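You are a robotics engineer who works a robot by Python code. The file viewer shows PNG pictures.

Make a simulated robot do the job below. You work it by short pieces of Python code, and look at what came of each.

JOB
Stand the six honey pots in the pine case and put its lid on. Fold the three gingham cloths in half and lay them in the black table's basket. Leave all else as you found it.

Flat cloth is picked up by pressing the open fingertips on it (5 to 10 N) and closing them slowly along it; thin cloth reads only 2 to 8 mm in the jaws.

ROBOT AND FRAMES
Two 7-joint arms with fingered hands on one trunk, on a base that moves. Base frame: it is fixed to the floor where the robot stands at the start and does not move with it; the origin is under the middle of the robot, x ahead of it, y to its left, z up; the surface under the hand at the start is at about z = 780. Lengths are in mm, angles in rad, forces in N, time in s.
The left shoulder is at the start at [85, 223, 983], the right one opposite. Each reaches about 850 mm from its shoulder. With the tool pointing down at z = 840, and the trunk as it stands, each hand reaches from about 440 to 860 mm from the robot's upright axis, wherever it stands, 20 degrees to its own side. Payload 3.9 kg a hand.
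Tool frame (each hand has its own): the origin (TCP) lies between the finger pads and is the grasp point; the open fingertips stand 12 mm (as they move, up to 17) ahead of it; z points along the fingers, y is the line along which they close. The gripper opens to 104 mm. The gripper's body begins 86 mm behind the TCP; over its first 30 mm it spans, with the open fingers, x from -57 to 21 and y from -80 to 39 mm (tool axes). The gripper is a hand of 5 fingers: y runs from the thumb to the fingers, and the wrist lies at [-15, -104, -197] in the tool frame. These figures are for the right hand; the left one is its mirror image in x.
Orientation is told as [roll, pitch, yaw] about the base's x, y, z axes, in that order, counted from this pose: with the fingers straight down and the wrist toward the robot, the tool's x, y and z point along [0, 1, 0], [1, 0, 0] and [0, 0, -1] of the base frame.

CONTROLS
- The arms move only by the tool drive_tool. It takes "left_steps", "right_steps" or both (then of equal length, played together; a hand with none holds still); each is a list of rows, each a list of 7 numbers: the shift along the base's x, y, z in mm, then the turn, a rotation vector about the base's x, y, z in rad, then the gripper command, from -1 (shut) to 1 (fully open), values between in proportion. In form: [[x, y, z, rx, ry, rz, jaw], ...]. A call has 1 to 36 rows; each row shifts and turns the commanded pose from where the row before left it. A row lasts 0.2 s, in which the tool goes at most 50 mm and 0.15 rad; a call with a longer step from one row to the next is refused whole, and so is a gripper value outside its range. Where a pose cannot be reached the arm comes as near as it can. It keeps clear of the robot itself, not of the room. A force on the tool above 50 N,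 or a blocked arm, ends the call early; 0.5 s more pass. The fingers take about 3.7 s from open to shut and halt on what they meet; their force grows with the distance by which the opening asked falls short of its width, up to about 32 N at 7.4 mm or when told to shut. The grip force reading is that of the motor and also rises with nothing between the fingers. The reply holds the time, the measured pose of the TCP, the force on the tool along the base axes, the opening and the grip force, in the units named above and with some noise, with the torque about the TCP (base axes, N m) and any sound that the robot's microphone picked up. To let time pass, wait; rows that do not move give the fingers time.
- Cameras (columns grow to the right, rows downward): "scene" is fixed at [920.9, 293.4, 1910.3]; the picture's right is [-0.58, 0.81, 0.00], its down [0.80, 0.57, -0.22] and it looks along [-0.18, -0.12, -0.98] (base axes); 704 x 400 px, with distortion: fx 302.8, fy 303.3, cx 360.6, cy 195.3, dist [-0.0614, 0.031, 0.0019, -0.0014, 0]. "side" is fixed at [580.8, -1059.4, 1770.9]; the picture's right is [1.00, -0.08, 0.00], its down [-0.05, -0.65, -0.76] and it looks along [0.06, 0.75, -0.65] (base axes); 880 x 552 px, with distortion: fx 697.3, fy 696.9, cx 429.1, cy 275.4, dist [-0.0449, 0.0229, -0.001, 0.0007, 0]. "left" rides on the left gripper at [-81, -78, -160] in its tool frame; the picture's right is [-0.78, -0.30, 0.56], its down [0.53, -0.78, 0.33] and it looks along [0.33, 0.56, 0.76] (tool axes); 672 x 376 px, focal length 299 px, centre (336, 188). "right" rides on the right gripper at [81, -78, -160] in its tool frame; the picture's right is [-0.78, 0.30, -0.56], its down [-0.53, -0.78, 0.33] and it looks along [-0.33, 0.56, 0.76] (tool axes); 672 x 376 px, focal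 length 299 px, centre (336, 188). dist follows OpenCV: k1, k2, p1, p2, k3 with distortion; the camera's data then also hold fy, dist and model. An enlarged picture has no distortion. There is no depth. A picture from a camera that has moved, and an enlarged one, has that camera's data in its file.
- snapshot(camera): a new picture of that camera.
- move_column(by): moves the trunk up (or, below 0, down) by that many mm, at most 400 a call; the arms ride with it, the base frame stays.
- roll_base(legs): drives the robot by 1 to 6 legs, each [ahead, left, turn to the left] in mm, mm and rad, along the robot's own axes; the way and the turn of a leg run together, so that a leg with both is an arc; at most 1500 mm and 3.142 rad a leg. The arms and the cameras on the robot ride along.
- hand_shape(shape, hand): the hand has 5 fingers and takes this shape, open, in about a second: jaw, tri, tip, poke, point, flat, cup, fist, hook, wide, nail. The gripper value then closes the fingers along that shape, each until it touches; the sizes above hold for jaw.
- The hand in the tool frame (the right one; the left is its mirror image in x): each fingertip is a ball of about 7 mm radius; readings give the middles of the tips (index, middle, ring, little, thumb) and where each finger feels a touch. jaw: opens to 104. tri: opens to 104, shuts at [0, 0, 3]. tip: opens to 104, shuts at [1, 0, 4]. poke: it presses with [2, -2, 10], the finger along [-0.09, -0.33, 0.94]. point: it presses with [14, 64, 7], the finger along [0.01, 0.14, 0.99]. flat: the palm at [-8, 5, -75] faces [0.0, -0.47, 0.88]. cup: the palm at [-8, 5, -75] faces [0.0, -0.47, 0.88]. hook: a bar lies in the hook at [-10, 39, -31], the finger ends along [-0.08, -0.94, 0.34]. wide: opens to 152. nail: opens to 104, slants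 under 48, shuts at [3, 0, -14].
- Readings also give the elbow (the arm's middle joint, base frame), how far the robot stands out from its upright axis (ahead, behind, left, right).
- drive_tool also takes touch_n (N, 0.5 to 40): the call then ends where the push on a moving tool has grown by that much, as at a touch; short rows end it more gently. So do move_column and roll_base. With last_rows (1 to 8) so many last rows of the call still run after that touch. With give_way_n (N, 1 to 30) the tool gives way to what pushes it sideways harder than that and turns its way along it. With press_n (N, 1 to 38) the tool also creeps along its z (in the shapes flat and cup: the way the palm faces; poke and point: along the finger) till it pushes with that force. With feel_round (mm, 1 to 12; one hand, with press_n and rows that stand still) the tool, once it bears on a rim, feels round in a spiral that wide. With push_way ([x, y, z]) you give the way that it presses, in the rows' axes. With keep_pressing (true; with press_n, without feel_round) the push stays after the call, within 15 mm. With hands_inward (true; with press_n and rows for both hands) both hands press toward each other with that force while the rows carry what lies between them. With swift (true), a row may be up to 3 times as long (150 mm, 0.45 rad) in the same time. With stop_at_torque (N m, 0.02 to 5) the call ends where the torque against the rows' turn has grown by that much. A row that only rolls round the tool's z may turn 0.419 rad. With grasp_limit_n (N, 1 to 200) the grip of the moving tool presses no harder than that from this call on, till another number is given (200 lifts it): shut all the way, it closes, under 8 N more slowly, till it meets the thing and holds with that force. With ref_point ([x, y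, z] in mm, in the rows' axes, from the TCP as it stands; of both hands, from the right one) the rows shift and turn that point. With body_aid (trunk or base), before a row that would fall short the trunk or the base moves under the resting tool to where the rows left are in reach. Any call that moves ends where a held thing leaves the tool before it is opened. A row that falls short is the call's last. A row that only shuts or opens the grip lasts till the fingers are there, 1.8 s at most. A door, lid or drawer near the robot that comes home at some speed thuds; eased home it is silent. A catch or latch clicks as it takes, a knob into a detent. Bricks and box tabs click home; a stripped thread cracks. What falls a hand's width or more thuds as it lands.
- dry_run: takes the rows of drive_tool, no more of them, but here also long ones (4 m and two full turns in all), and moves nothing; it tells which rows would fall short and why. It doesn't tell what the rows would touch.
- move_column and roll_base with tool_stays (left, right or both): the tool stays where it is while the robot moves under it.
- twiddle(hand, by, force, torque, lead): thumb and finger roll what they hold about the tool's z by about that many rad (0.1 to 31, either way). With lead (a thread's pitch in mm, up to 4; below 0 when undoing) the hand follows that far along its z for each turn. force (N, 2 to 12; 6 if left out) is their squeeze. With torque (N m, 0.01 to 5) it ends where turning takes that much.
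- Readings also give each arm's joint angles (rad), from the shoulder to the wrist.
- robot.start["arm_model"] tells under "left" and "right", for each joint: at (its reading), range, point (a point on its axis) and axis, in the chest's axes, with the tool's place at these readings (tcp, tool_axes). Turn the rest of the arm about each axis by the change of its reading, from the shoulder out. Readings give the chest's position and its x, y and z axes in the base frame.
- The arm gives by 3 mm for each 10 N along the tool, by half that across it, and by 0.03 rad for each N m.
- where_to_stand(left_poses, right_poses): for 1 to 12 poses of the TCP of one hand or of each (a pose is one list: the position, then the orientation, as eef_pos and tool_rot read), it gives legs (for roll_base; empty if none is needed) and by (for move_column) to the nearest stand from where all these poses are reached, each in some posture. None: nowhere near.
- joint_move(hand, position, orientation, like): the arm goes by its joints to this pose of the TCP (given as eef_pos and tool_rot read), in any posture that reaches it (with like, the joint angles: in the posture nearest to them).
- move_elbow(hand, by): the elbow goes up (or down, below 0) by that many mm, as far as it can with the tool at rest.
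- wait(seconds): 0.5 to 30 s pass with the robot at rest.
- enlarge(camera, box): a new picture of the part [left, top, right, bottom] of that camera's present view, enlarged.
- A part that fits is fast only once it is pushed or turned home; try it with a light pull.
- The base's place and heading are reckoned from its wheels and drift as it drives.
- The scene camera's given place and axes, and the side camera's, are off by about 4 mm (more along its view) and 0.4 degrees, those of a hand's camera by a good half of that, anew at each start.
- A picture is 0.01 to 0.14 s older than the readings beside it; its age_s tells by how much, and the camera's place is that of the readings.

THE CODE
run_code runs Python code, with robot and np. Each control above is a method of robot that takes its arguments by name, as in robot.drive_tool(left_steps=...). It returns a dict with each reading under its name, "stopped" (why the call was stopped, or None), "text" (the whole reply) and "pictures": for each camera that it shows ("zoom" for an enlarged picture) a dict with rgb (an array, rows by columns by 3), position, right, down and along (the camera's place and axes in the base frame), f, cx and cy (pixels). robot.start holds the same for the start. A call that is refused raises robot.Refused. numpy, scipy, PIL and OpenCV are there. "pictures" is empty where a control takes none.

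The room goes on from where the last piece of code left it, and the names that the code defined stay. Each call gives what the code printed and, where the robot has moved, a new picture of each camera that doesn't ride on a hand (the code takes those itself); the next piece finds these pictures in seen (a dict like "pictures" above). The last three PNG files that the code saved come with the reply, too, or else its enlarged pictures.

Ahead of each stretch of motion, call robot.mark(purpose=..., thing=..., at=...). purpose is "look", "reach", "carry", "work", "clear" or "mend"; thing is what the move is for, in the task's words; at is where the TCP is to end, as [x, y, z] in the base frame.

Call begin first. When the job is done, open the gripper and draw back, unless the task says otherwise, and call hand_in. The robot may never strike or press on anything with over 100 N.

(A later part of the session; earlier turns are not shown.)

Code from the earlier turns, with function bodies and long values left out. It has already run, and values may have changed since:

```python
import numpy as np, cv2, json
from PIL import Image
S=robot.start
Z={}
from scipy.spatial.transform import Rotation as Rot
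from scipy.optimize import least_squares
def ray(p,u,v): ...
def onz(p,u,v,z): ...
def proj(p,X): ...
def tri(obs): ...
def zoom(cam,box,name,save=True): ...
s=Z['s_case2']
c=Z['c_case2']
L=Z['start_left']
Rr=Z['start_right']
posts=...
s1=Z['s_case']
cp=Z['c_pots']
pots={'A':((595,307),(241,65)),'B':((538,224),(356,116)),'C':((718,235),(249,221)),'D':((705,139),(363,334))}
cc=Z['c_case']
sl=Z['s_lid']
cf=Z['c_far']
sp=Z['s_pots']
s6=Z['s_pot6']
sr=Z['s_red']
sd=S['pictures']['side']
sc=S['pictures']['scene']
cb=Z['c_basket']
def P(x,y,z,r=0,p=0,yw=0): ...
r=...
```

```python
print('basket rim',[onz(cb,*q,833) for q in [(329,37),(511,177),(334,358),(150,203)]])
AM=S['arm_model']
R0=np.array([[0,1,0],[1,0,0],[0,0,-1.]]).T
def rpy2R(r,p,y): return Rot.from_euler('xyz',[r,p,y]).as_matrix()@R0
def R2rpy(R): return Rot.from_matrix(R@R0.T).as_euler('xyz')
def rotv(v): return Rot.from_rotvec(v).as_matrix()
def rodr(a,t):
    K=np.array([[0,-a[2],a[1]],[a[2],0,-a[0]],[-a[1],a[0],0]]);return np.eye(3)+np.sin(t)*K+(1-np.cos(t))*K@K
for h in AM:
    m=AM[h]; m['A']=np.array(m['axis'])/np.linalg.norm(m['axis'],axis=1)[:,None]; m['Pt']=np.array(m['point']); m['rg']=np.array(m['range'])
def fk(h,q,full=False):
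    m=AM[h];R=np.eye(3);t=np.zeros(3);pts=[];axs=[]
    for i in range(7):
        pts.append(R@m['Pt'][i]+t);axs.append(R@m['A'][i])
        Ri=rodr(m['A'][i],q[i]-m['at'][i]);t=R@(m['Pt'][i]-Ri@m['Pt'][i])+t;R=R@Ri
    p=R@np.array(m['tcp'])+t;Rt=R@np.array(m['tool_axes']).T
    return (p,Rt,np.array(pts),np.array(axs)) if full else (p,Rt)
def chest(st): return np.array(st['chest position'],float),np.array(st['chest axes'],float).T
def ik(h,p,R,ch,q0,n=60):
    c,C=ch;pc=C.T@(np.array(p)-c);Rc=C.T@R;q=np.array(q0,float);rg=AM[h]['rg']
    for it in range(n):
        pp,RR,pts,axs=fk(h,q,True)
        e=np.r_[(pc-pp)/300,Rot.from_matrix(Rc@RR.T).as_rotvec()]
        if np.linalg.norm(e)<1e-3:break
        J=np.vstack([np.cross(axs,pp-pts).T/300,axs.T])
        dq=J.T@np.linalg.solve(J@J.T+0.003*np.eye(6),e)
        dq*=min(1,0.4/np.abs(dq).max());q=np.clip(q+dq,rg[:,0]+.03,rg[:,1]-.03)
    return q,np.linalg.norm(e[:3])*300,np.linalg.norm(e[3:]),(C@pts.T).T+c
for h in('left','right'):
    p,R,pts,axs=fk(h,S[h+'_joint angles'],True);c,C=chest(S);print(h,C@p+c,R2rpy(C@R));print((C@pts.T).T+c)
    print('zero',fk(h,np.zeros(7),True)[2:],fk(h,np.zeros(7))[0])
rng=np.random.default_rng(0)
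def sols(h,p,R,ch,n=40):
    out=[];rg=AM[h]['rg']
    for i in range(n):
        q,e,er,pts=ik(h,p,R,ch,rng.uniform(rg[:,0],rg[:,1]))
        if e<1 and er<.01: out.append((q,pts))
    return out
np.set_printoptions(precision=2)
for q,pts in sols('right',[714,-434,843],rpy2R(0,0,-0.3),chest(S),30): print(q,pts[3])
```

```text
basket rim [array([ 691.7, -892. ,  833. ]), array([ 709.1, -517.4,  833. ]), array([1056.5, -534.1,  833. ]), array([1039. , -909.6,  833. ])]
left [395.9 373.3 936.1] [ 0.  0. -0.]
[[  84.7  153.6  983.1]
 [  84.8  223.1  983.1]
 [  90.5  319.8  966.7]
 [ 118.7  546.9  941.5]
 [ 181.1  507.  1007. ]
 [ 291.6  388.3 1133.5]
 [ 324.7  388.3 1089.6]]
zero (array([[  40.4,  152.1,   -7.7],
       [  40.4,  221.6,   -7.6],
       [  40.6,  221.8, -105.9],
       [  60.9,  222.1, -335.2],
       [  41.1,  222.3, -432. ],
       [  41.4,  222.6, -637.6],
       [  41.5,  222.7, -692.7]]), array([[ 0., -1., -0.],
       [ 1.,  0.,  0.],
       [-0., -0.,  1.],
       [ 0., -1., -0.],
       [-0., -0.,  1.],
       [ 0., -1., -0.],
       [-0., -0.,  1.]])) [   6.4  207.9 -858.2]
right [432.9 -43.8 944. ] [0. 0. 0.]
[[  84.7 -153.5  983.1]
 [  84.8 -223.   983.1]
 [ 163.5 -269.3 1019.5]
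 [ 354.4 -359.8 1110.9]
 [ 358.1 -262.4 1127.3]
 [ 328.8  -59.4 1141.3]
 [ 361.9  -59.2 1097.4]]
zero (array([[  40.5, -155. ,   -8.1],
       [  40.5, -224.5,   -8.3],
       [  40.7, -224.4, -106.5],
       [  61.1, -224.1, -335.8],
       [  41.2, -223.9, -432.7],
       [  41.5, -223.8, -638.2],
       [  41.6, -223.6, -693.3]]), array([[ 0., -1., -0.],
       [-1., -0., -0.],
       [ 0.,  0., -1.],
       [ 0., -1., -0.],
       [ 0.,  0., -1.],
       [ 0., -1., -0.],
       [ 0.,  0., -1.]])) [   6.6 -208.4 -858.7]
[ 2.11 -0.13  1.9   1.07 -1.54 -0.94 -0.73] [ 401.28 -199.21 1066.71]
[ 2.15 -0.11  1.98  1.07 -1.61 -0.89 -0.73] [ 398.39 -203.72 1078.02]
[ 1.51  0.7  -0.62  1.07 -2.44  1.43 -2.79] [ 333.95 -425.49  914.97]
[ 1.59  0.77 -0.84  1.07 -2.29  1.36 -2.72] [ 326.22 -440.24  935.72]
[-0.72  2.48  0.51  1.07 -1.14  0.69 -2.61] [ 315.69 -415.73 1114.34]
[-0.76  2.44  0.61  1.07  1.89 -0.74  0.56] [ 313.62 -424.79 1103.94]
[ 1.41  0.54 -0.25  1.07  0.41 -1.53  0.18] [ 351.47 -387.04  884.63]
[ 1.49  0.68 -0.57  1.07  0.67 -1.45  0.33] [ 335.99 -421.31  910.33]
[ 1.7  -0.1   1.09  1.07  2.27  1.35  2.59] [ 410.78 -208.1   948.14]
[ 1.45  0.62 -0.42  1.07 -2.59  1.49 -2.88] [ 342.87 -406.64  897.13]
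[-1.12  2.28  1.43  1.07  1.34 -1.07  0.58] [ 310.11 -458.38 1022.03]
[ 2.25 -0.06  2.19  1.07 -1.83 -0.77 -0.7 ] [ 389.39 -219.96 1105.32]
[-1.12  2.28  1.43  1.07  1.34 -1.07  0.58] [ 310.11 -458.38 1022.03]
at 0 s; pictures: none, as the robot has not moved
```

```python
from scipy.interpolate import PchipInterpolator
ST=dict(S)
def upd(r):
    global ST
    ST={**ST,**{k:v for k,v in r.items() if k not in('pictures',)}};return r
def pose(h): return np.array(ST[h+'_eef_pos'],float),rpy2R(*ST[h+'_tool_rot'])
def G(gap): return float(np.clip(gap/52-1,-1,1))
GC={'left':1.0,'right':1.0}
def path(h,wps,v=42,w=0.125,n=None,start=None,g0=None,ease=True):
    """wps: list of (pos, R or None, jaw or None); smooth rows through them"""
    p0,Rs=start if start else pose(h); g=GC[h] if g0 is None else g0
    Ps=[np.array(p0,float)];Rl=[Rs];gs=[g]
    for wp in wps:
        Ps.append(np.array(wp[0],float));Rl.append(Rl[-1] if len(wp)<2 or wp[1] is None else wp[1]);gs.append(gs[-1] if len(wp)<3 or wp[2] is None else wp[2])
    rv=[Rot.from_matrix(R@Rs.T).as_rotvec() for R in Rl]
    d=[max(np.linalg.norm(Ps[i+1]-Ps[i])/v,np.linalg.norm(Rot.from_matrix(Rl[i+1]@Rl[i].T).as_rotvec())/w,0.3) for i in range(len(wps))]
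    s=np.r_[0,np.cumsum(d)];f=PchipInterpolator(s,np.c_[Ps,rv,gs])
    tt=np.linspace(0,s[-1],600);Y=f(tt)
    RR=Rot.from_rotvec(Y[:,3:6]);ds=np.maximum(np.linalg.norm(np.diff(Y[:,:3],axis=0),axis=1)/v,(RR[1:]*RR[:-1].inv()).magnitude()/w)+1e-6
    a=np.r_[0,np.cumsum(ds)]
    N=n or max(2,int(np.ceil(a[-1]))+(2 if ease else 0))
    sp=np.ones(N)
    if ease and N>=4: sp[0]=sp[-1]=.33;sp[1]=sp[-2]=.72
    u=np.r_[0,np.cumsum(sp)]/sp.sum()*a[-1];Y=f(np.interp(u,a,tt));RR=Rot.from_rotvec(Y[:,3:6])
    return np.c_[np.diff(Y[:,:3],axis=0),(RR[1:]*RR[:-1].inv()).as_rotvec(),np.clip(Y[1:,6],-1,1)].tolist()
def brief(r,hs=('left','right')):
    print('t',r.get('t'),'stopped:',r.get('stopped'))
    for h in hs:
        print(h,r[h+'_eef_pos'],r[h+'_tool_rot'],'F',r[h+'_contact_force'],'M',r[h+'_moment'],'gap',r[h+'_finger_gap'],'grip',r[h+'_grip_force'],'q',r[h+'_joint angles'])
    known=('t:','left_','right_','trunk travel','robot x','stands out','chest ')
    for l in r['text'].split('\n'):
        if not l.startswith(known) or 'touch' in l or 'mean' in l: print('  >',l)
def drive(left=None,right=None,show=True,**kw):
    a={}
    if left is not None: a['left_steps']=left
    if right is not None: a['right_steps']=right
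    r=upd(robot.drive_tool(**a,**kw))
    if left is not None: GC['left']=left[-1][6]
    if right is not None: GC['right']=right[-1][6]
    if show: brief(r,[h for h,x in(('left',left),('right',right)) if x is not None])
    return r
def dry(left=None,right=None):
    a={}
    if left is not None: a['left_steps']=left
    if right is not None: a['right_steps']=right
    t=robot.dry_run(**a)['text'];print('\n'.join(l for l in t.split('\n') if 'fingertips at' not in l))
def longrows(h,wps,start=None):
    p,R=start or pose(h);rows=[]
    for wp in wps:
        rows.append([*(np.array(wp[0],float)-p),*Rot.from_matrix(wp[1]@R.T).as_rotvec(),GC[h]]);p=np.array(wp[0],float);R=wp[1]
    return [[float(x) for x in r] for r in rows]
def Rz(a): return rotv([0,0,a])
def asif(stand,wps):
    x,y,a=stand;bx,by,ba=ST['robot x, y, heading']
    return [(Rz(ba-a)@(np.array(p,float)-[x,y,0])+[bx,by,0],Rz(ba-a)@R) for p,R in wps]
Y=lambda d: rpy2R(0,0,np.radians(d))
for yw in(-15,-27,-40):
    print(yw);dry(right=path('right',[([690,-410,925],Y(yw)),([714,-434,848],None)]))
cc0=np.array([649.6,290.6]);U=np.array([.46,.888]);V=np.array([.888,-.46])
cell=lambda i,j,z:np.r_[cc0+67*i*U+33.5*j*V,z]
for stand in[(185,470,-0.5),(220,470,-0.45),(230,430,-0.4)]:
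    print(stand)
    w=[]
    for pt,yw,(i,j),yw2 in[((869,366),-27,(1,1),-27),((1015,473),-27,(1,-1),17.6),((996,341),-27,(0,1),17.6),((892,257),-27,(0,-1),-72)]:
        w+=[([*pt,930],Y(yw)),([*pt,846],Y(yw)),([*pt,945],Y(yw)),(cell(i,j,945),Y(yw2)),(cell(i,j,852),Y(yw2)),(cell(i,j,930),Y(yw2))]
    dry(left=longrows('left',asif(stand,w)))
    w=[(cell(-1,-1,945),Y(-27)),(cell(-1,-1,852),Y(-27)),(cell(-1,-1,945),Y(-27)),([528,12,900],Y(-92)),([528,12,830],Y(-92)),([528,12,940],Y(-92)),(cell(0,0,940),Y(-27)),(cell(0,0,885),Y(-27))]
    dry(right=longrows('right',asif(stand,w)))
```

```text
-15
every row is in reach
-27
every row is in reach
-40
every row is in reach
(185, 470, -0.5)
left hand would fall short: row 10, 11, 12, 13, 14, 15, 16, 17, 18, 19, 20, 21, 22 (row 10: joint 2, 6 at its end (1 is at the shoulder); short by 22.0 mm and 0.052 rad; another posture of the arm reaches the last pose; with body_aid the robot looks for a place from which the rows are in reach)
every row is in reach
(220, 470, -0.45)
left hand would fall short: row 10, 11, 12, 13, 14, 15, 16, 17, 18, 19, 20, 21, 22 (row 10: joint 2 at its end (1 is at the shoulder); short by 63.0 mm and 0.14 rad; another posture of the arm reaches the last pose; with body_aid the robot looks for a place from which the rows are in reach)
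every row is in reach
(230, 430, -0.4)
left hand would fall short: row 10, 11, 12, 13, 14, 15, 16, 17, 18, 19, 20, 21, 22 (row 10: joint 2 at its end (1 is at the shoulder); short by 42.0 mm and 0.087 rad; another posture of the arm reaches the last pose; with body_aid the robot looks for a place from which the rows are in reach)
every row is in reach
at 0 s; pictures: scene, side
```

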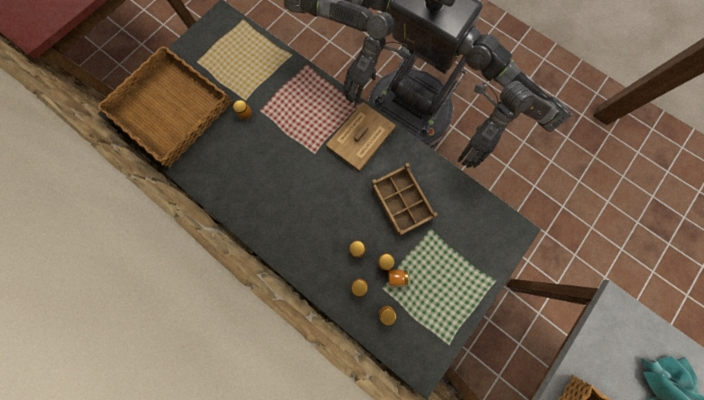

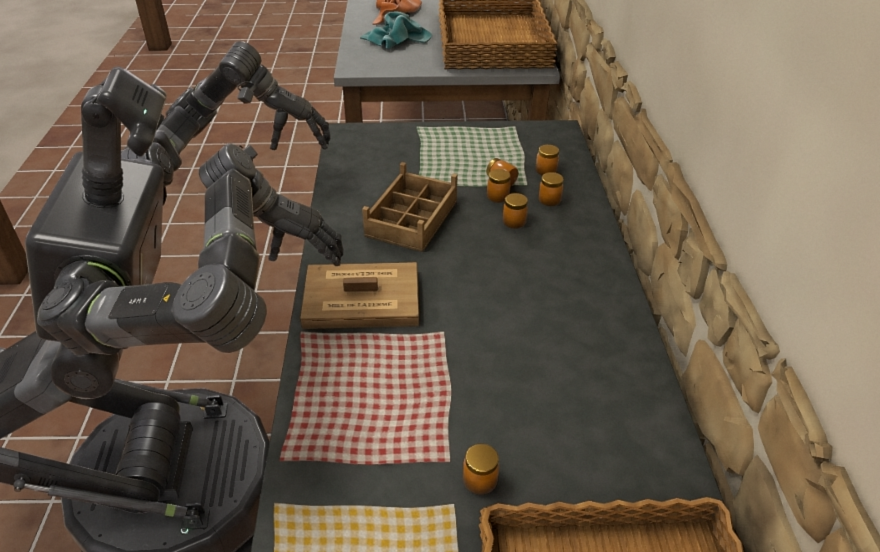

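```python
aE=np.array([-.59,.807,0]);yE=np.array([.807,.59,0])
RE=rotv(yE*np.radians(-55))@Y(36.2);print(RE.T)
RE2=rotv(yE*np.radians(35))@Y(36.2);print(RE2.T)
pE=np.array([873,455,810.])
for stand in[(185,470,-0.5),(210,450,-0.4),(230,400,-0.3)]:
    print(stand)
    w=[]
    for pt,yw,(i,j),yw2 in[((869,366),-27,(1,-1),-27),((1015,473),-27,(-1,-1),-72),((996,341),-27,(0,1),-72),((892,257),-27,(0,-1),-72)]:
        w+=[([*pt,930],Y(yw)),([*pt,846],Y(yw)),([*pt,945],Y(yw)),(cell(i,j,945),Y(yw2)),(cell(i,j,852),Y(yw2)),(cell(i,j,930),Y(yw2))]
    dry(left=longrows('left',asif(stand,w)))
    w=[(cell(1,-1,945),Y(-27)),(pE+[0,0,90],RE),(pE,RE),(pE+[0,0,130],RE),(cell(1,1,945),Rz(np.radians(-108))@RE2),(cell(1,1,852),Rz(np.radians(-108))@RE2)]
    dry(left=longrows('left',asif(stand,w)))
    w=[(cell(1,-1,945),Y(-27)),(pE+[0,0,90],RE),(pE,RE),(pE+[0,0,130],RE),(cell(1,1,945),Rz(np.radians(-63))@RE2),(cell(1,1,852),Rz(np.radians(-63))@RE2)]
    dry(left=longrows('left',asif(stand,w)))
```

```text
[[-0.34  0.46 -0.82]
 [ 0.81  0.59 -0.  ]
 [ 0.48 -0.66 -0.57]]
[[-0.48  0.66  0.57]
 [ 0.81  0.59  0.  ]
 [-0.34  0.46 -0.82]]
(185, 470, -0.5)
Traceback (most recent call last):
  File "code9", line 11, in <module>
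    dry(left=longrows('left',asif(stand,w)))
    ~~~^^^^^^^^^^^^^^^^^^^^^^^^^^^^^^^^^^^^^
  File "code8", line 47, in dry
    t=robot.dry_run(**a)['text'];print('\n'.join(l for l in t.split('\n') if 'fingertips at' not in l))
      ~~~~~~~~~~~~~^^^^^
Refused: row 24 goes too far
at 0 s; pictures: scene, side
```

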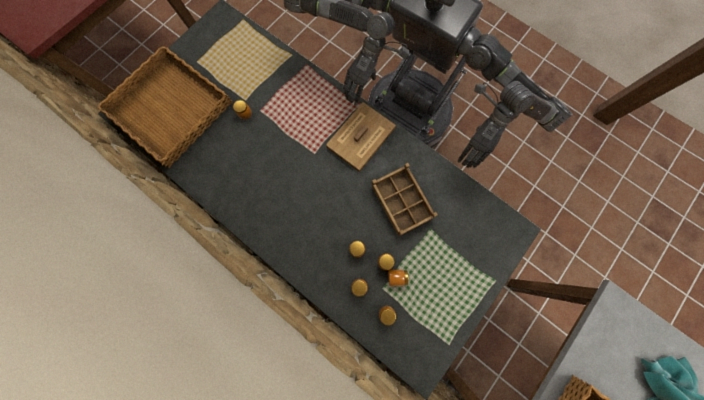

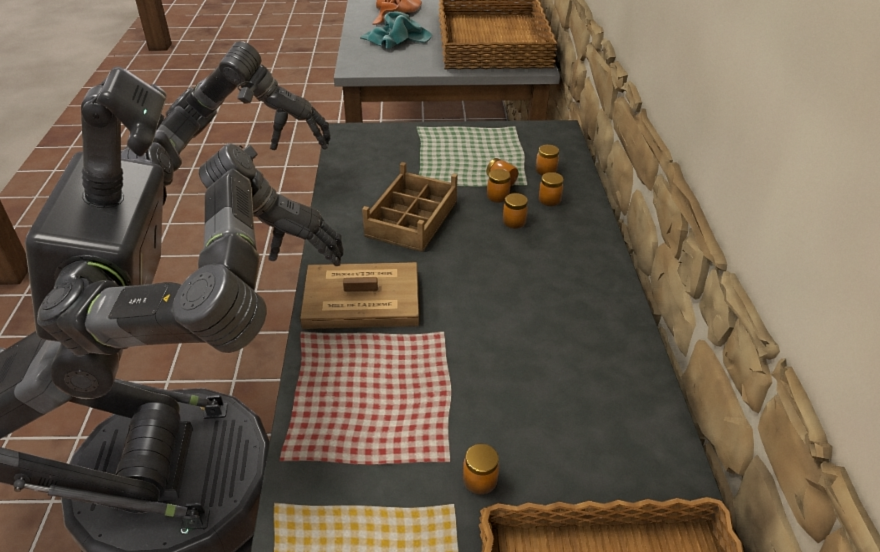

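```python
for stand in[(185,470,-0.5),(210,450,-0.4),(230,400,-0.3)]:
    print(stand)
    for pt,yw,(i,j),yw2 in[((869,366),-27,(1,-1),-27),((1015,473),-27,(-1,-1),-72),((996,341),-27,(0,1),-72),((892,257),-27,(0,-1),-72)]:
        w=[([*pt,930],Y(yw)),([*pt,846],Y(yw)),([*pt,945],Y(yw)),(cell(i,j,945),Y(yw2)),(cell(i,j,852),Y(yw2)),(cell(i,j,930),Y(yw2))]
        dry(left=longrows('left',asif(stand,w)))
    for a in(-108,-63):
        w=[(cell(1,-1,945),Y(-27)),(pE+[0,0,90],RE),(pE,RE),(pE+[0,0,130],RE),(cell(1,1,945),Rz(np.radians(a))@RE2),(cell(1,1,852),Rz(np.radians(a))@RE2)]
        print('E',a);dry(left=longrows('left',asif(stand,w)))
```

```text
(185, 470, -0.5)
every row is in reach
every row is in reach
every row is in reach
left hand would fall short: row 1, 2, 3, 4 (row 1: joint 2 at its end (1 is at the shoulder); short by 43.0 mm and 0.0 rad; another posture of the arm reaches the last pose; with body_aid the robot looks for a place from which the rows are in reach)
E -108
every row is in reach
E -63
left hand would fall short: row 5, 6 (row 5: joint 2 at its end (1 is at the shoulder); short by 39.0 mm and 0.349 rad; another posture of the arm reaches the last pose; with body_aid the robot looks for a place from which the rows are in reach)
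(210, 450, -0.4)
every row is in reach
every row is in reach
every row is in reach
left hand would fall short: row 1, 2, 3, 4 (row 1: joint 2 at its end (1 is at the shoulder); short by 69.0 mm and 0.0 rad; another posture of the arm reaches the last pose; with body_aid the robot looks for a place from which the rows are in reach)
E -108
every row is in reach
E -63
left hand would fall short: row 5, 6 (row 5: joint 2 at its end (1 is at the shoulder); short by 58.0 mm and 0.524 rad; the last pose is in reach with the trunk moved by 50.0 mm; with body_aid the robot looks for a place from which the rows are in reach)
(230, 400, -0.3)
every row is in reach
every row is in reach
every row is in reach
left hand would fall short: row 1, 2, 3, 4 (row 1: joint 2 at its end (1 is at the shoulder); short by 68.0 mm and 0.035 rad; another posture of the arm reaches the last pose; with body_aid the robot looks for a place from which the rows are in reach)
E -108
every row is in reach
E -63
left hand would fall short: row 5, 6 (row 5: joint 2 at its end (1 is at the shoulder); short by 55.0 mm and 0.489 rad; another posture of the arm reaches the last pose; with body_aid the robot looks for a place from which the rows are in reach)
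at 0 s; pictures: scene, side
```

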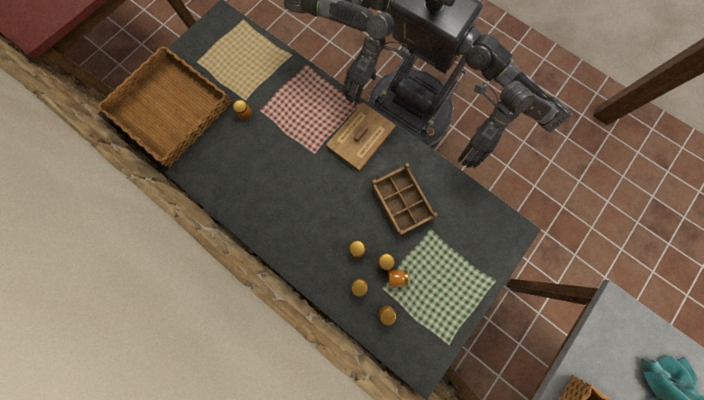

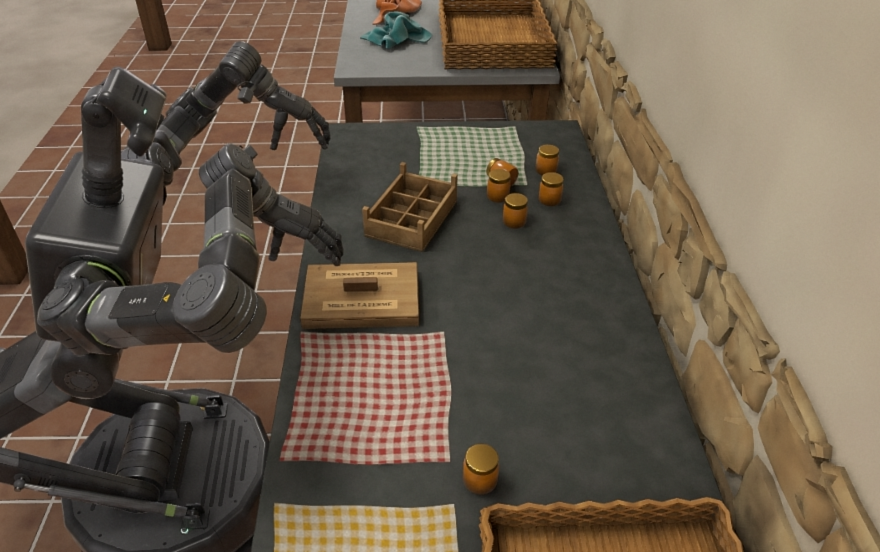

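```python
robot.mark(purpose='reach',thing='honey pot by the basket',at=[714,-434,846])
r=upd(robot.hand_shape(shape='tri',hand='right'));print(r['right_fingertips'])
r=drive(right=path('right',[([690,-405,930],Y(-25),G(80)),([714,-434.5,895],Y(-27),G(76))]))
print(r['text'])
def snap(c,name=None,scale=2):
    p=robot.snapshot(camera=c)['pictures'][c]
    if name:
        Z[name]=p;im=Image.fromarray(p['rgb']);im.resize((im.width*scale,im.height*scale),Image.LANCZOS).save(name+'.png')
    return p
p=snap('right','r1')
```

```text
[[8.0, 57.7, 3.0], [-8.7, 59.0, 4.2], [-23.7, -7.3, -50.1], [-35.9, -9.4, -54.8], [0.6, -58.9, 2.5]]
t 4.2 stopped: None
right [714.0, -436.4, 894.8] [0.002, -0.003, -0.471] F [-0.1, 0.1, 0.3] M [-0.01, 0.02, -0.01] gap 75.8 grip 0.0 q [2.016, 0.827, -1.541, 1.052, -1.965, 1.267, -2.417]
  > right joints allow a turn about the tool's z of: [1.047, -0.349]
t: 4.2
left_eef_pos: [397.2, 373.6, 943.5]
left_tool_rot: [-0.002, 0.002, 0.0]
left_contact_force: [-0.1, 0.2, 0.2]
left_moment: [-0.02, 0.01, -0.01]
left_finger_gap: 103.8
left_grip_force: 0.1
left_shape: jaw
left_fingertips: [[-6.2, 58.2, 2.5], [11.1, 59.2, 3.5], [28.3, 60.2, -0.8], [43.3, 57.3, -18.0], [0.4, -58.8, 2.0]]
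left_joint angles: [0.606, 1.389, 0.401, 2.265, 1.496, -1.747, 0.625]
left_elbow: [120.0, 547.0, 940.0]
right_eef_pos: [714.0, -436.4, 894.8]
right_tool_rot: [0.002, -0.003, -0.471]
right_contact_force: [-0.1, 0.1, 0.3]
right_moment: [-0.01, 0.02, -0.01]
right_finger_gap: 75.8
right_grip_force: 0.0
right_shape: tri
right_fingertips: [[9.6, 45.0, 3.7], [-9.4, 44.9, 4.3], [-24.3, -7.2, -55.1], [-37.3, -8.4, -61.5], [0.1, -45.0, 3.7]]
right_joint angles: [2.016, 0.827, -1.541, 1.052, -1.965, 1.267, -2.417]
right_elbow: [318.0, -451.0, 1025.0]
right joints allow a turn about the tool's z of: [1.047, -0.349]
trunk travel left (down, up): [-117.0, 274.0]
robot x, y, heading: [-1.7, 2.2, 0.0]
stands out: [780.0, 440.0, 620.0, 520.0]
chest position: [48.8, 0.2, 1000.5]
chest axes: [[0.9639, -0.0001, -0.2662], [0.0, 1.0, -0.0002], [0.2662, 0.0002, 0.9639]]
at 4 s; pictures: scene, side, r1.png
```

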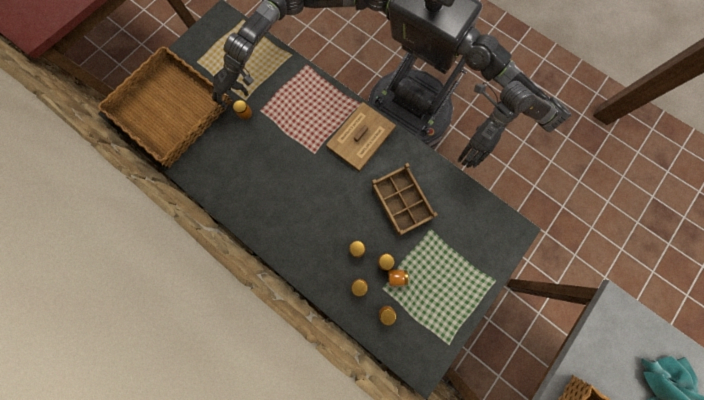

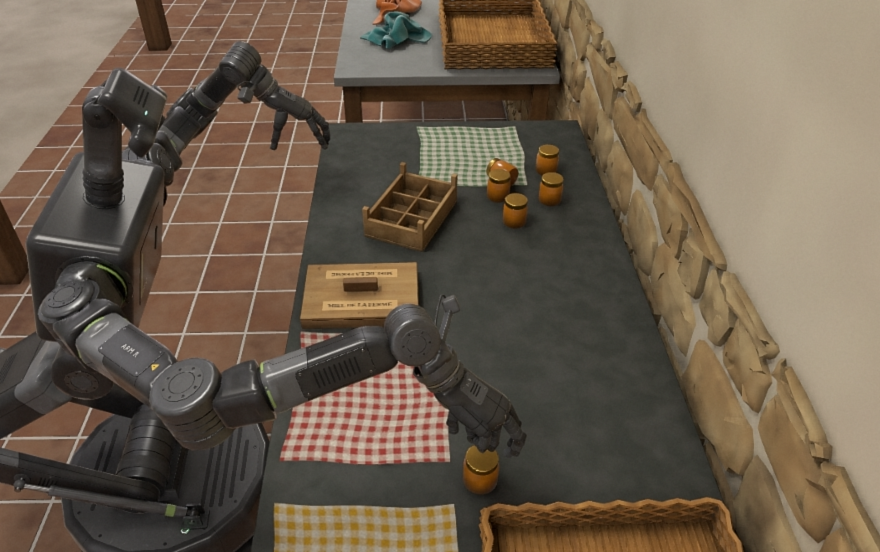

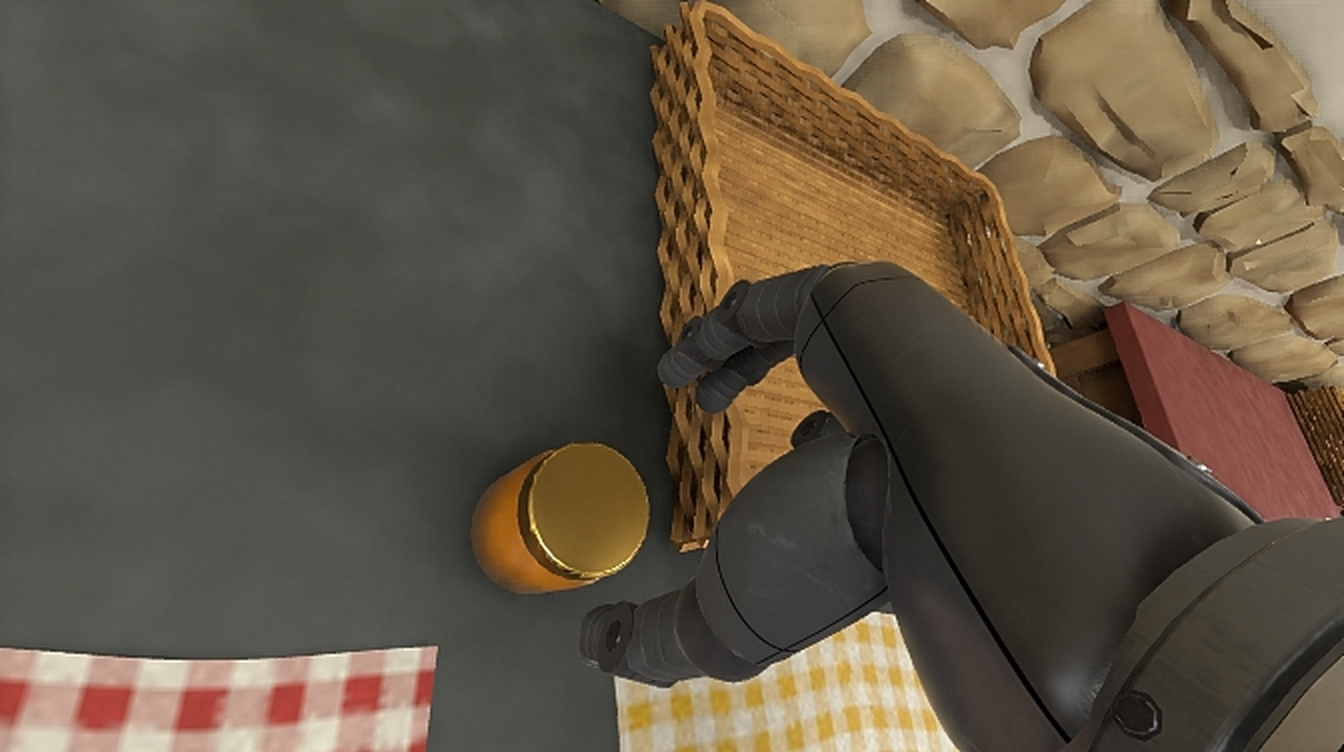

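```python
from scipy.ndimage import map_coordinates, gaussian_filter
SZ={'left':(672,376),'right':(672,376),'scene':(704,400),'side':(880,552)}
def zoomat(cam,X,half,name,save=False):
    p=robot.snapshot(camera=cam)['pictures'][cam];W,H=SZ[cam]
    u,v=proj(p,X)[0];d=(np.array(X)-p['position'])@p['along'];hh=half*p['f']/d;hw=hh*W/H
    hw=min(hw,W/2);hh=min(hh,H/2);u=np.clip(u,hw,W-hw);v=np.clip(v,hh,H-hh)
    return zoom(cam,[int(u-hw),int(v-hh),int(u+hw),int(v+hh)],name,save)
def basis(a):
    a=np.array(a,float);a/=np.linalg.norm(a);e1=np.cross(a,[0,1,0] if abs(a[1])<.9 else [1,0,0]);e1/=np.linalg.norm(e1);return a,e1,np.cross(a,e1)
def circ(c,r,a=(0,0,1),n=72):
    a,e1,e2=basis(a);t=np.linspace(0,2*np.pi,n,endpoint=False);return np.array(c)+r*(np.outer(np.cos(t),e1)+np.outer(np.sin(t),e2))
PH,PR,CR=64.,28.5,26.
def potlines(top,a=(0,0,1)):
    a=np.array(a,float);a/=np.linalg.norm(a);top=np.array(top,float)
    return [circ(top,CR,a),circ(top-12*a,CR,a),circ(top-18*a,PR,a),circ(top-PH*a,PR-1,a)]
def overlay(p,lines,name,closed=True,col=(0,255,255),scale=1,pts=None):
    im=np.ascontiguousarray(cv2.resize(p['rgb'],None,fx=scale,fy=scale,interpolation=cv2.INTER_CUBIC))
    for L in lines:
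        uv=(proj(p,L)+.5)*scale-.5;cv2.polylines(im,[np.round(uv*16).astype(np.int32)],closed and len(L)>2,col,1,cv2.LINE_AA,4)
    if pts is not None:
        for q in pts: cv2.circle(im,(int(round(q[0]*scale)),int(round(q[1]*scale))),1,(255,0,255),-1)
    if name: Image.fromarray(im).save(name+'.png')
    return im
def potpts(top,a):
    a=np.array(a,float);a/=np.linalg.norm(a);top=np.array(top,float)
    return np.vstack([circ(top-d*a,r,a,90) for d,r in PROF])
PROF=[(0,25.2),(1,26),(12,26),(18,28.3),(20,28.5),(61,28.5),(64,26.5)]
def hullpts(p,top,a,n=90):
    uv=proj(p,potpts(top,a)).astype(np.float32);H=cv2.convexHull(uv)[:,0].astype(float)
    H=np.vstack([H,H[:1]]);s=np.r_[0,np.cumsum(np.linalg.norm(np.diff(H,axis=0),axis=1))];t=np.linspace(0,s[-1],n,endpoint=False)
    q=np.c_[np.interp(t,s,H[:,0]),np.interp(t,s,H[:,1])];T=np.roll(q,-1,0)-np.roll(q,1,0);N=np.c_[T[:,1],-T[:,0]];N/=np.linalg.norm(N,axis=1)[:,None]
    if ((q-q.mean(0))*N).sum()<0:N=-N
    return q,N
def potedges(p,top,a,rng_mm):
    im=p['rgb'].astype(float);ch=gaussian_filter((im[...,0]-im[...,2])/(im.sum(2)/3+25),1.0)
    q,N=hullpts(p,top,a);k=p['f']/((np.array(top)-p['position'])@p['along']);t=np.arange(-rng_mm*k,rng_mm*k,.25)
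    Xs=q[:,None]+t[None,:,None]*N[:,None];v=map_coordinates(ch,[Xs[...,1],Xs[...,0]],order=1,mode='nearest');g=-np.gradient(v,axis=1)
    i=g.argmax(1);ok=(g.max(1)>0.008)&(i>1)&(i<len(t)-2)
    return Xs[np.arange(len(q)),i][ok],N[ok],k
def fitpot(ps,top,a=(0,0,1),free='xy',its=(6,3,1.5)):
    top=np.array(top,float);a=np.array(a,float)
    for rg in its:
        E=[potedges(p,top,a,rg) for p in ps];_,e1,e2=basis(a)
        def un(x):
            t=top+[x[0],x[1],x[2] if 'z' in free else 0];aa=a+(x[3]*e1+x[4]*e2)/50 if 'a' in free else a;return t,aa/np.linalg.norm(aa)
        def res(x):
            t,aa=un(x);o=[]
            for p,(e,N,k) in zip(ps,E):
                uv=proj(p,potpts(t,aa));o.append(((e*N).sum(1)-(uv@N.T).max(0))/k)
            return np.r_[np.concatenate(o),0.01*x]
        so=least_squares(res,np.zeros(5),loss='cauchy',f_scale=.5,diff_step=None,x_scale=1);top,a=un(so.x)
    print('top',top,'axis',a.round(3),'n',[len(e[0]) for e in E],'med res',np.median(np.abs(so.fun)).round(2),'mean',np.median(so.fun).round(2))
    return top,a,E
pz=zoomat('right',[714,-434,820],60,'rz')
t,a,E=fitpot([pz],[714,-434,845],free='xyz')
t2,a,E=fitpot([pz],[714,-434,844.5],free='xy')
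overlay(pz,potlines(t2),'o1',pts=E[0][0])
t3,a,E=fitpot([Z['s_pot6']],[714,-434,844.5],free='xy')
t3,a,E=fitpot([Z['c_basket']],[714,-434,844.5],free='xy')
t3,a,E=fitpot([Z['c_basket'],Z['s_pot6'],pz],[714,-434,844.5],free='xyz')
```

```text
top [ 717.21 -436.73  845.34] axis [0. 0. 1.] n [90] med res 0.15 mean 0.0
top [ 717.33 -437.11  844.5 ] axis [0. 0. 1.] n [90] med res 0.21 mean 0.06
top [ 715.51 -433.18  844.5 ] axis [0. 0. 1.] n [81] med res 0.24 mean -0.24
top [ 712.19 -438.71  844.5 ] axis [0. 0. 1.] n [55] med res 0.21 mean -0.04
top [ 715.59 -435.47  848.01] axis [0. 0. 1.] n [31, 73, 69] med res 0.38 mean -0.06
at 4 s; pictures: o1.png
```

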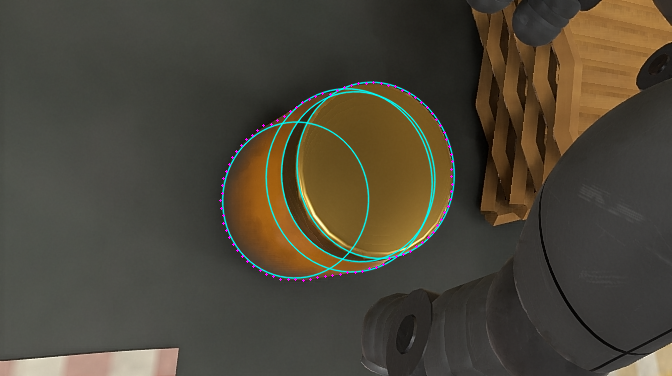

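```python
def tips(h):
    p,R=pose(h);return np.array(ST[h+'_fingertips'])@R.T+p
def balls(p,T,r=7): return [circ(t,r,t-p['position']) for t in T]
pz2=zoomat('right',pose('right')[0],65,'rz2')
overlay(pz2,balls(pz2,tips('right')[[0,1,4]]),'o1',scale=2)
ps=zoomat('side',pose('right')[0],70,'sz')
overlay(ps,balls(ps,tips('right')[[0,1,4]])+potlines([717,-436.5,845]),'o2')
ps=zoomat('scene',pose('right')[0],120,'cz')
overlay(ps,balls(ps,tips('right')[[0,1,4]])+potlines([717,-436.5,845]),'o3')
```

```text
at 4 s; pictures: o1.png, o2.png, o3.png
```

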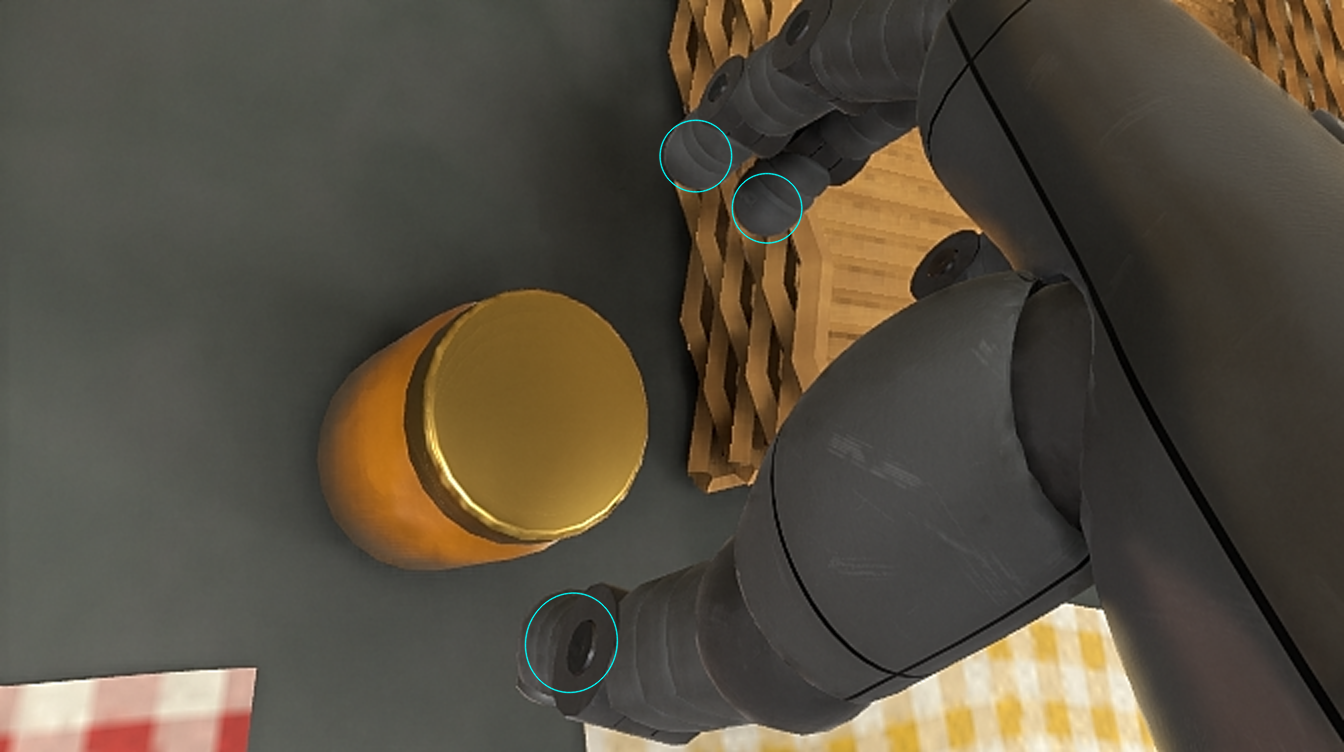

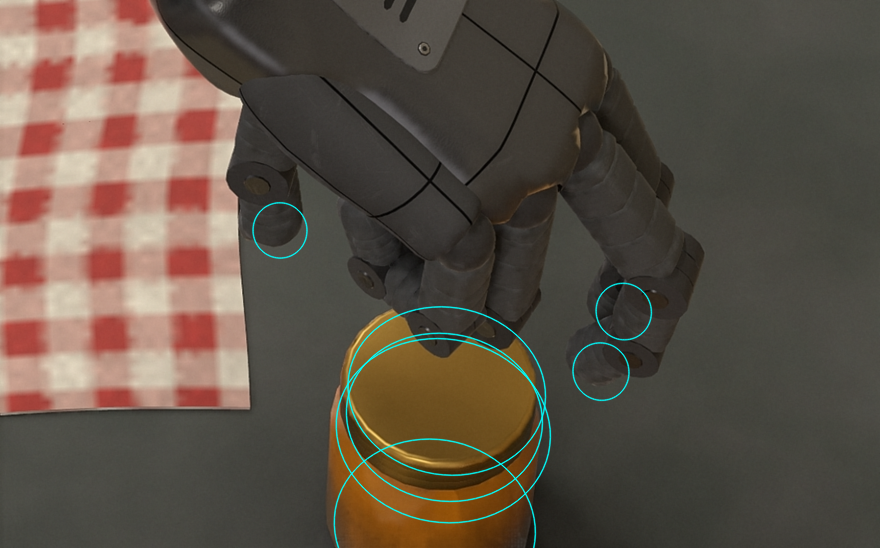

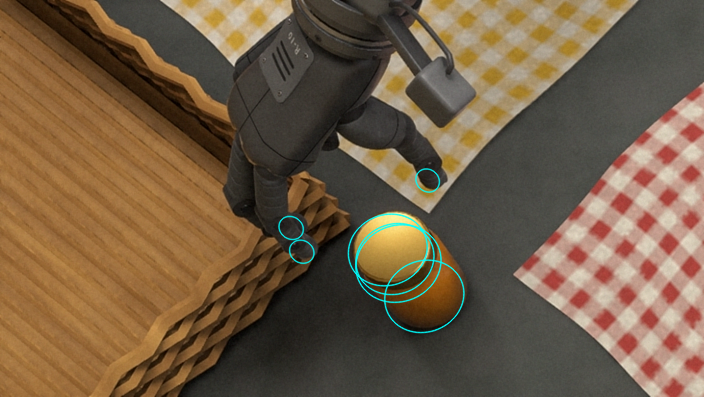

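```python
def hold(h,g,n=1): return [[0,0,0,0,0,0,g]]*n
r=drive(right=path('right',[([717,-436.5,865],Y(-27),G(70)),([717,-436.5,843.5],None,G(68))],v=25)+hold('right',G(40),2),grasp_limit_n=20)
print(r['text'])
p=snap('right','r2')
```

```text
t 8.0 stopped: None
right [716.3, -436.1, 843.5] [0.0, -0.002, -0.471] F [0.6, 1.0, 2.5] M [0.06, 0.06, 0.02] gap 42.5 grip 12.7 q [1.929, 0.843, -1.557, 1.08, -1.993, 1.183, -2.367]
  > left_mean force: [0.07, 0.12, 0.21]
  > right_mean force: [0.18, 0.15, 0.67]
  > right_touch: [[7.2, 22.4, 5.0], [-7.2, 23.3, 3.7], -, -, [-0.1, -26.8, 3.9]]
  > right joints allow a turn about the tool's z of: [1.047, -0.349]
t: 8.0
left_eef_pos: [397.2, 374.0, 943.3]
left_tool_rot: [-0.002, 0.002, 0.0]
left_contact_force: [0.0, 0.2, 0.3]
left_mean force: [0.07, 0.12, 0.21]
left_moment: [-0.01, 0.03, -0.01]
left_finger_gap: 103.8
left_grip_force: 0.0
left_shape: jaw
left_fingertips: [[-6.2, 58.2, 2.5], [11.1, 59.2, 3.5], [28.3, 60.2, -0.8], [43.3, 57.3, -18.0], [0.4, -58.8, 2.0]]
left_joint angles: [0.606, 1.391, 0.4, 2.264, 1.494, -1.745, 0.625]
left_elbow: [119.0, 547.0, 940.0]
right_eef_pos: [716.3, -436.1, 843.5]
right_tool_rot: [0.0, -0.002, -0.471]
right_contact_force: [0.6, 1.0, 2.5]
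right_mean force: [0.18, 0.15, 0.67]
right_moment: [0.06, 0.06, 0.02]
right_finger_gap: 42.5
right_grip_force: 12.7
right_shape: tri
right_fingertips: [[9.5, 26.6, 4.6], [-9.0, 27.2, 4.1], [-24.5, -4.8, -65.1], [-36.2, -5.4, -69.6], [0.6, -31.6, 3.0]]
right_touch: [[7.2, 22.4, 5.0], [-7.2, 23.3, 3.7], -, -, [-0.1, -26.8, 3.9]]
right_joint angles: [1.929, 0.843, -1.557, 1.08, -1.993, 1.183, -2.367]
right_elbow: [317.0, -454.0, 1003.0]
right joints allow a turn about the tool's z of: [1.047, -0.349]
trunk travel left (down, up): [-117.0, 274.0]
robot x, y, heading: [-1.7, 2.2, 0.0]
stands out: [770.0, 440.0, 620.0, 520.0]
chest position: [48.6, 0.6, 1000.5]
chest axes: [[0.964, 0.0, -0.2659], [-0.0001, 1.0, -0.0006], [0.2659, 0.0006, 0.964]]
at 8 s; pictures: scene, side, r2.png
```

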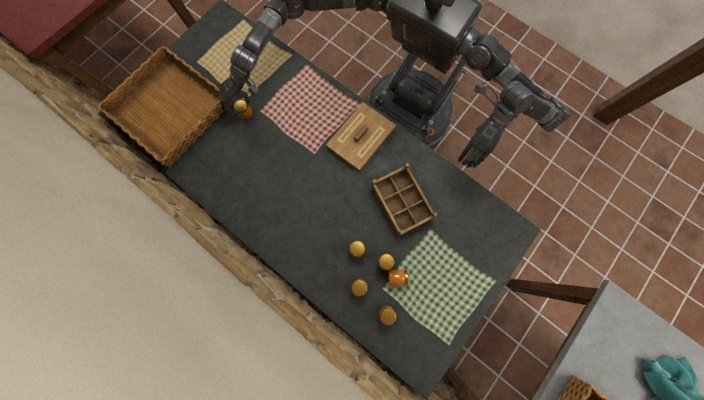

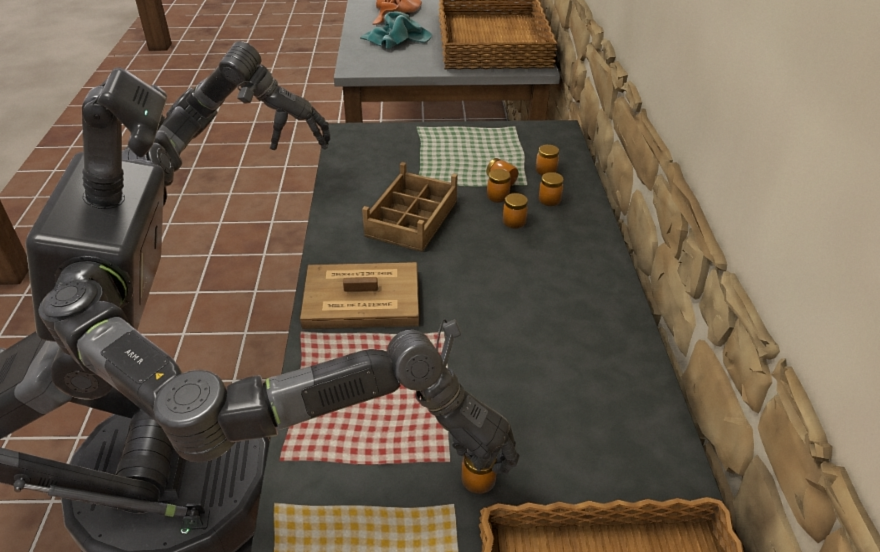

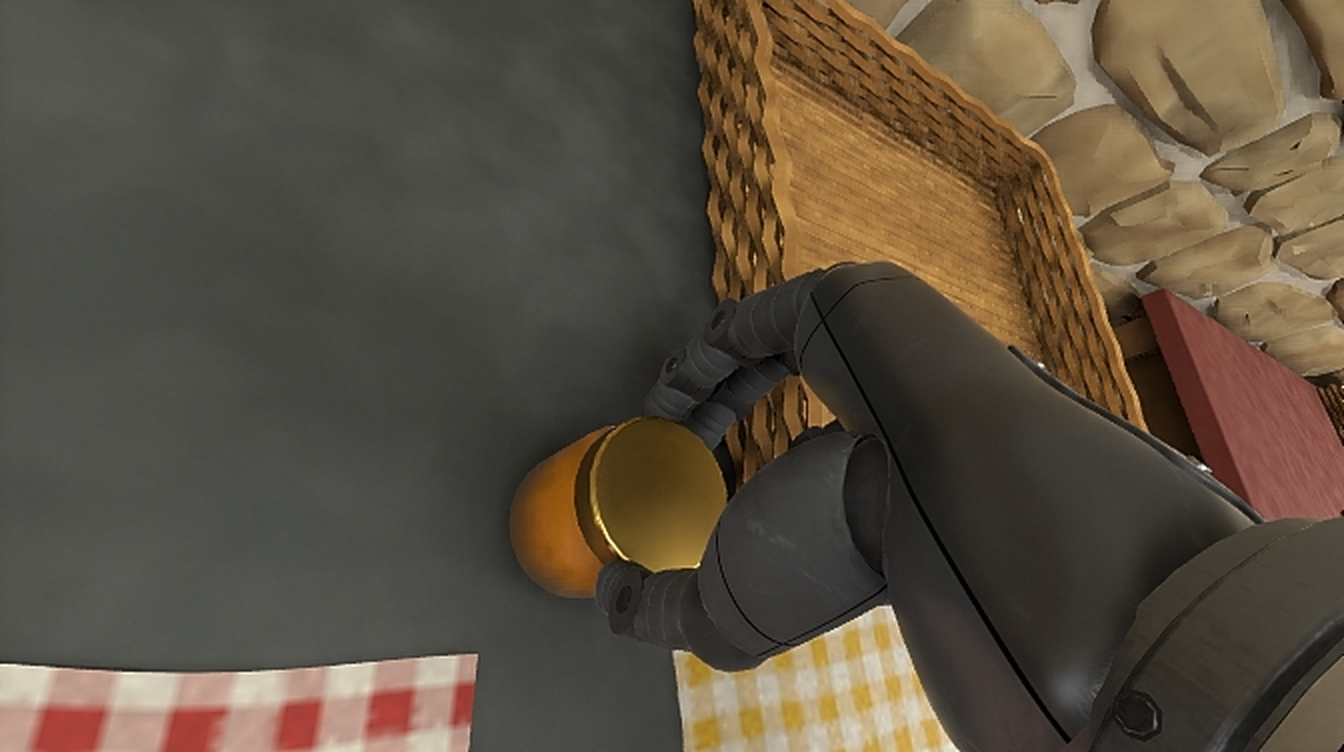

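```python
def inhand(h,top=None,a=None,name='o1'):
    p,R=pose(h);top=p+[0,0,1.5] if top is None else top;a=(0,0,1) if a is None else a
    pz=zoomat(h,top-np.array(a)*20,60,'hz');t,a,E=fitpot([pz],top,a,free='xyza')
    im=overlay(pz,potlines(t,a),name,pts=E[0][0]);print('in tool',R.T@(t-p),R.T@a,'bottom off',t-PH*a-p)
    return t,a
t,a=inhand('right')
ps=zoomat('side',pose('right')[0]-[0,0,20],60,'sz')
overlay(ps,potlines(t,a),'o2');
```

```text
top [ 717.19 -440.89  840.88] axis [ 0.04 -0.08  1.  ] n [71] med res 0.18 mean -0.0
in tool [-3.86  2.97  2.63] [-0.06  0.07 -1.  ] bottom off [ -1.44   0.37 -66.37]
at 8 s; pictures: o1.png, o2.png
```

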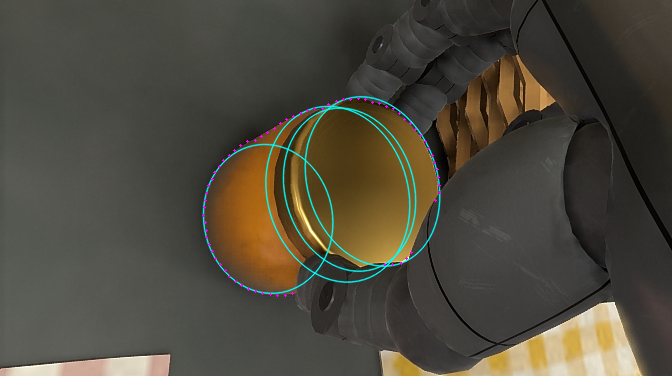

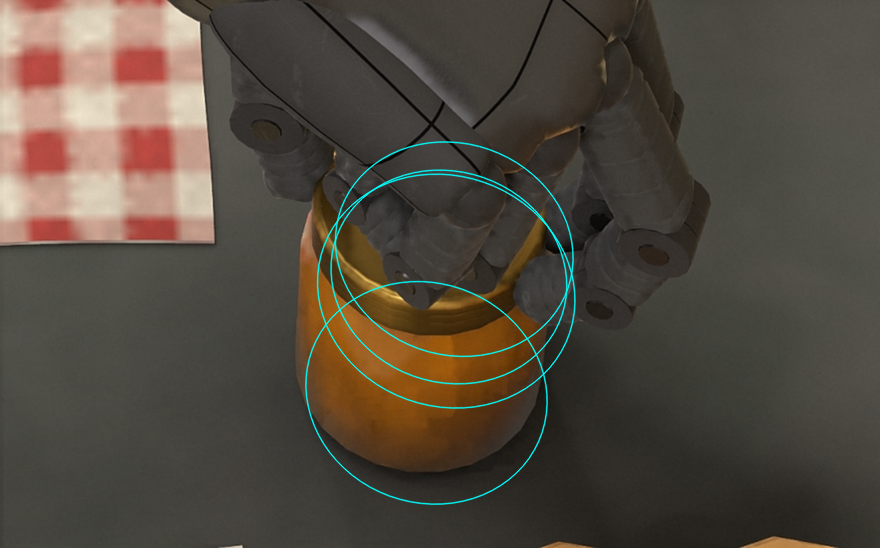

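```python
robot.mark(purpose='carry',thing='honey pot to the pine case',at=[649,216,850])
r=drive(right=path('right',[([712,-430,900],Y(-27),G(39)),([650,-310,945],Y(-18)),([515,-20,950],Y(1.5))]))
print(r['right_fingertips'],r.get('right_touch'))
def leg(x,y,a):
    bx,by,ba=ST['robot x, y, heading'];d=(Rz(-ba)@np.array([x-bx,y-by,0]))[:2];th=a-ba
    if abs(th)>1e-4:
        s,c=np.sin(th)/th,(1-np.cos(th))/th;d=np.linalg.solve([[s,-c],[c,s]],d)
    return [float(d[0]),float(d[1]),float(th)]
if not r['stopped'] and r['right_grip_force']>5:
    r=upd(robot.roll_base(legs=[leg(190,470,-0.5)]));brief(r);print(r['robot x, y, heading'])
p=snap('right','r3');p=snap('left','l3')
```

```text
t 11.5 stopped: None
right [514.7, -19.6, 949.7] [-0.004, 0.005, 0.021] F [0.5, -0.3, -1.5] M [0.02, 0.11, 0.03] gap 42.2 grip 12.5 q [2.196, 0.41, -1.468, 1.876, -1.82, 1.625, -1.714]
  > right_touch: [[8.0, 21.7, 4.0], [-7.2, 23.3, 3.8], -, -, [-0.2, -25.9, 4.3]]
  > right joints allow a turn about the tool's z of: [2.094, -1.047]
[[9.5, 26.6, 4.6], [-9.8, 28.0, 3.3], [-24.5, -4.8, -65.1], [-37.4, -4.8, -69.3], [-0.1, -30.5, 3.4]] [[8.0, 21.7, 4.0], [-7.2, 23.3, 3.8], None, None, [-0.2, -25.9, 4.3]]
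t 15.0 stopped: None
left [725.4, 598.2, 942.5] [-0.003, 0.003, -0.517] F [0.0, -0.1, -0.1] M [0.01, 0.0, 0.0] gap 103.8 grip 0.0 q [0.602, 1.395, 0.389, 2.265, 1.491, -1.737, 0.628]
right [633.0, 197.9, 949.3] [-0.004, 0.005, -0.494] F [0.2, 0.0, -2.0] M [0.01, 0.03, 0.0] gap 41.8 grip 10.7 q [2.194, 0.412, -1.468, 1.876, -1.82, 1.623, -1.716]
  > right_touch: [[8.5, 22.6, 5.6], [-6.5, 23.1, 3.6], -, -, [-1.4, -27.7, 3.5]]
[193.2, 471.5, -0.514]
at 15 s; pictures: scene, side, r3.png, l3.png
```

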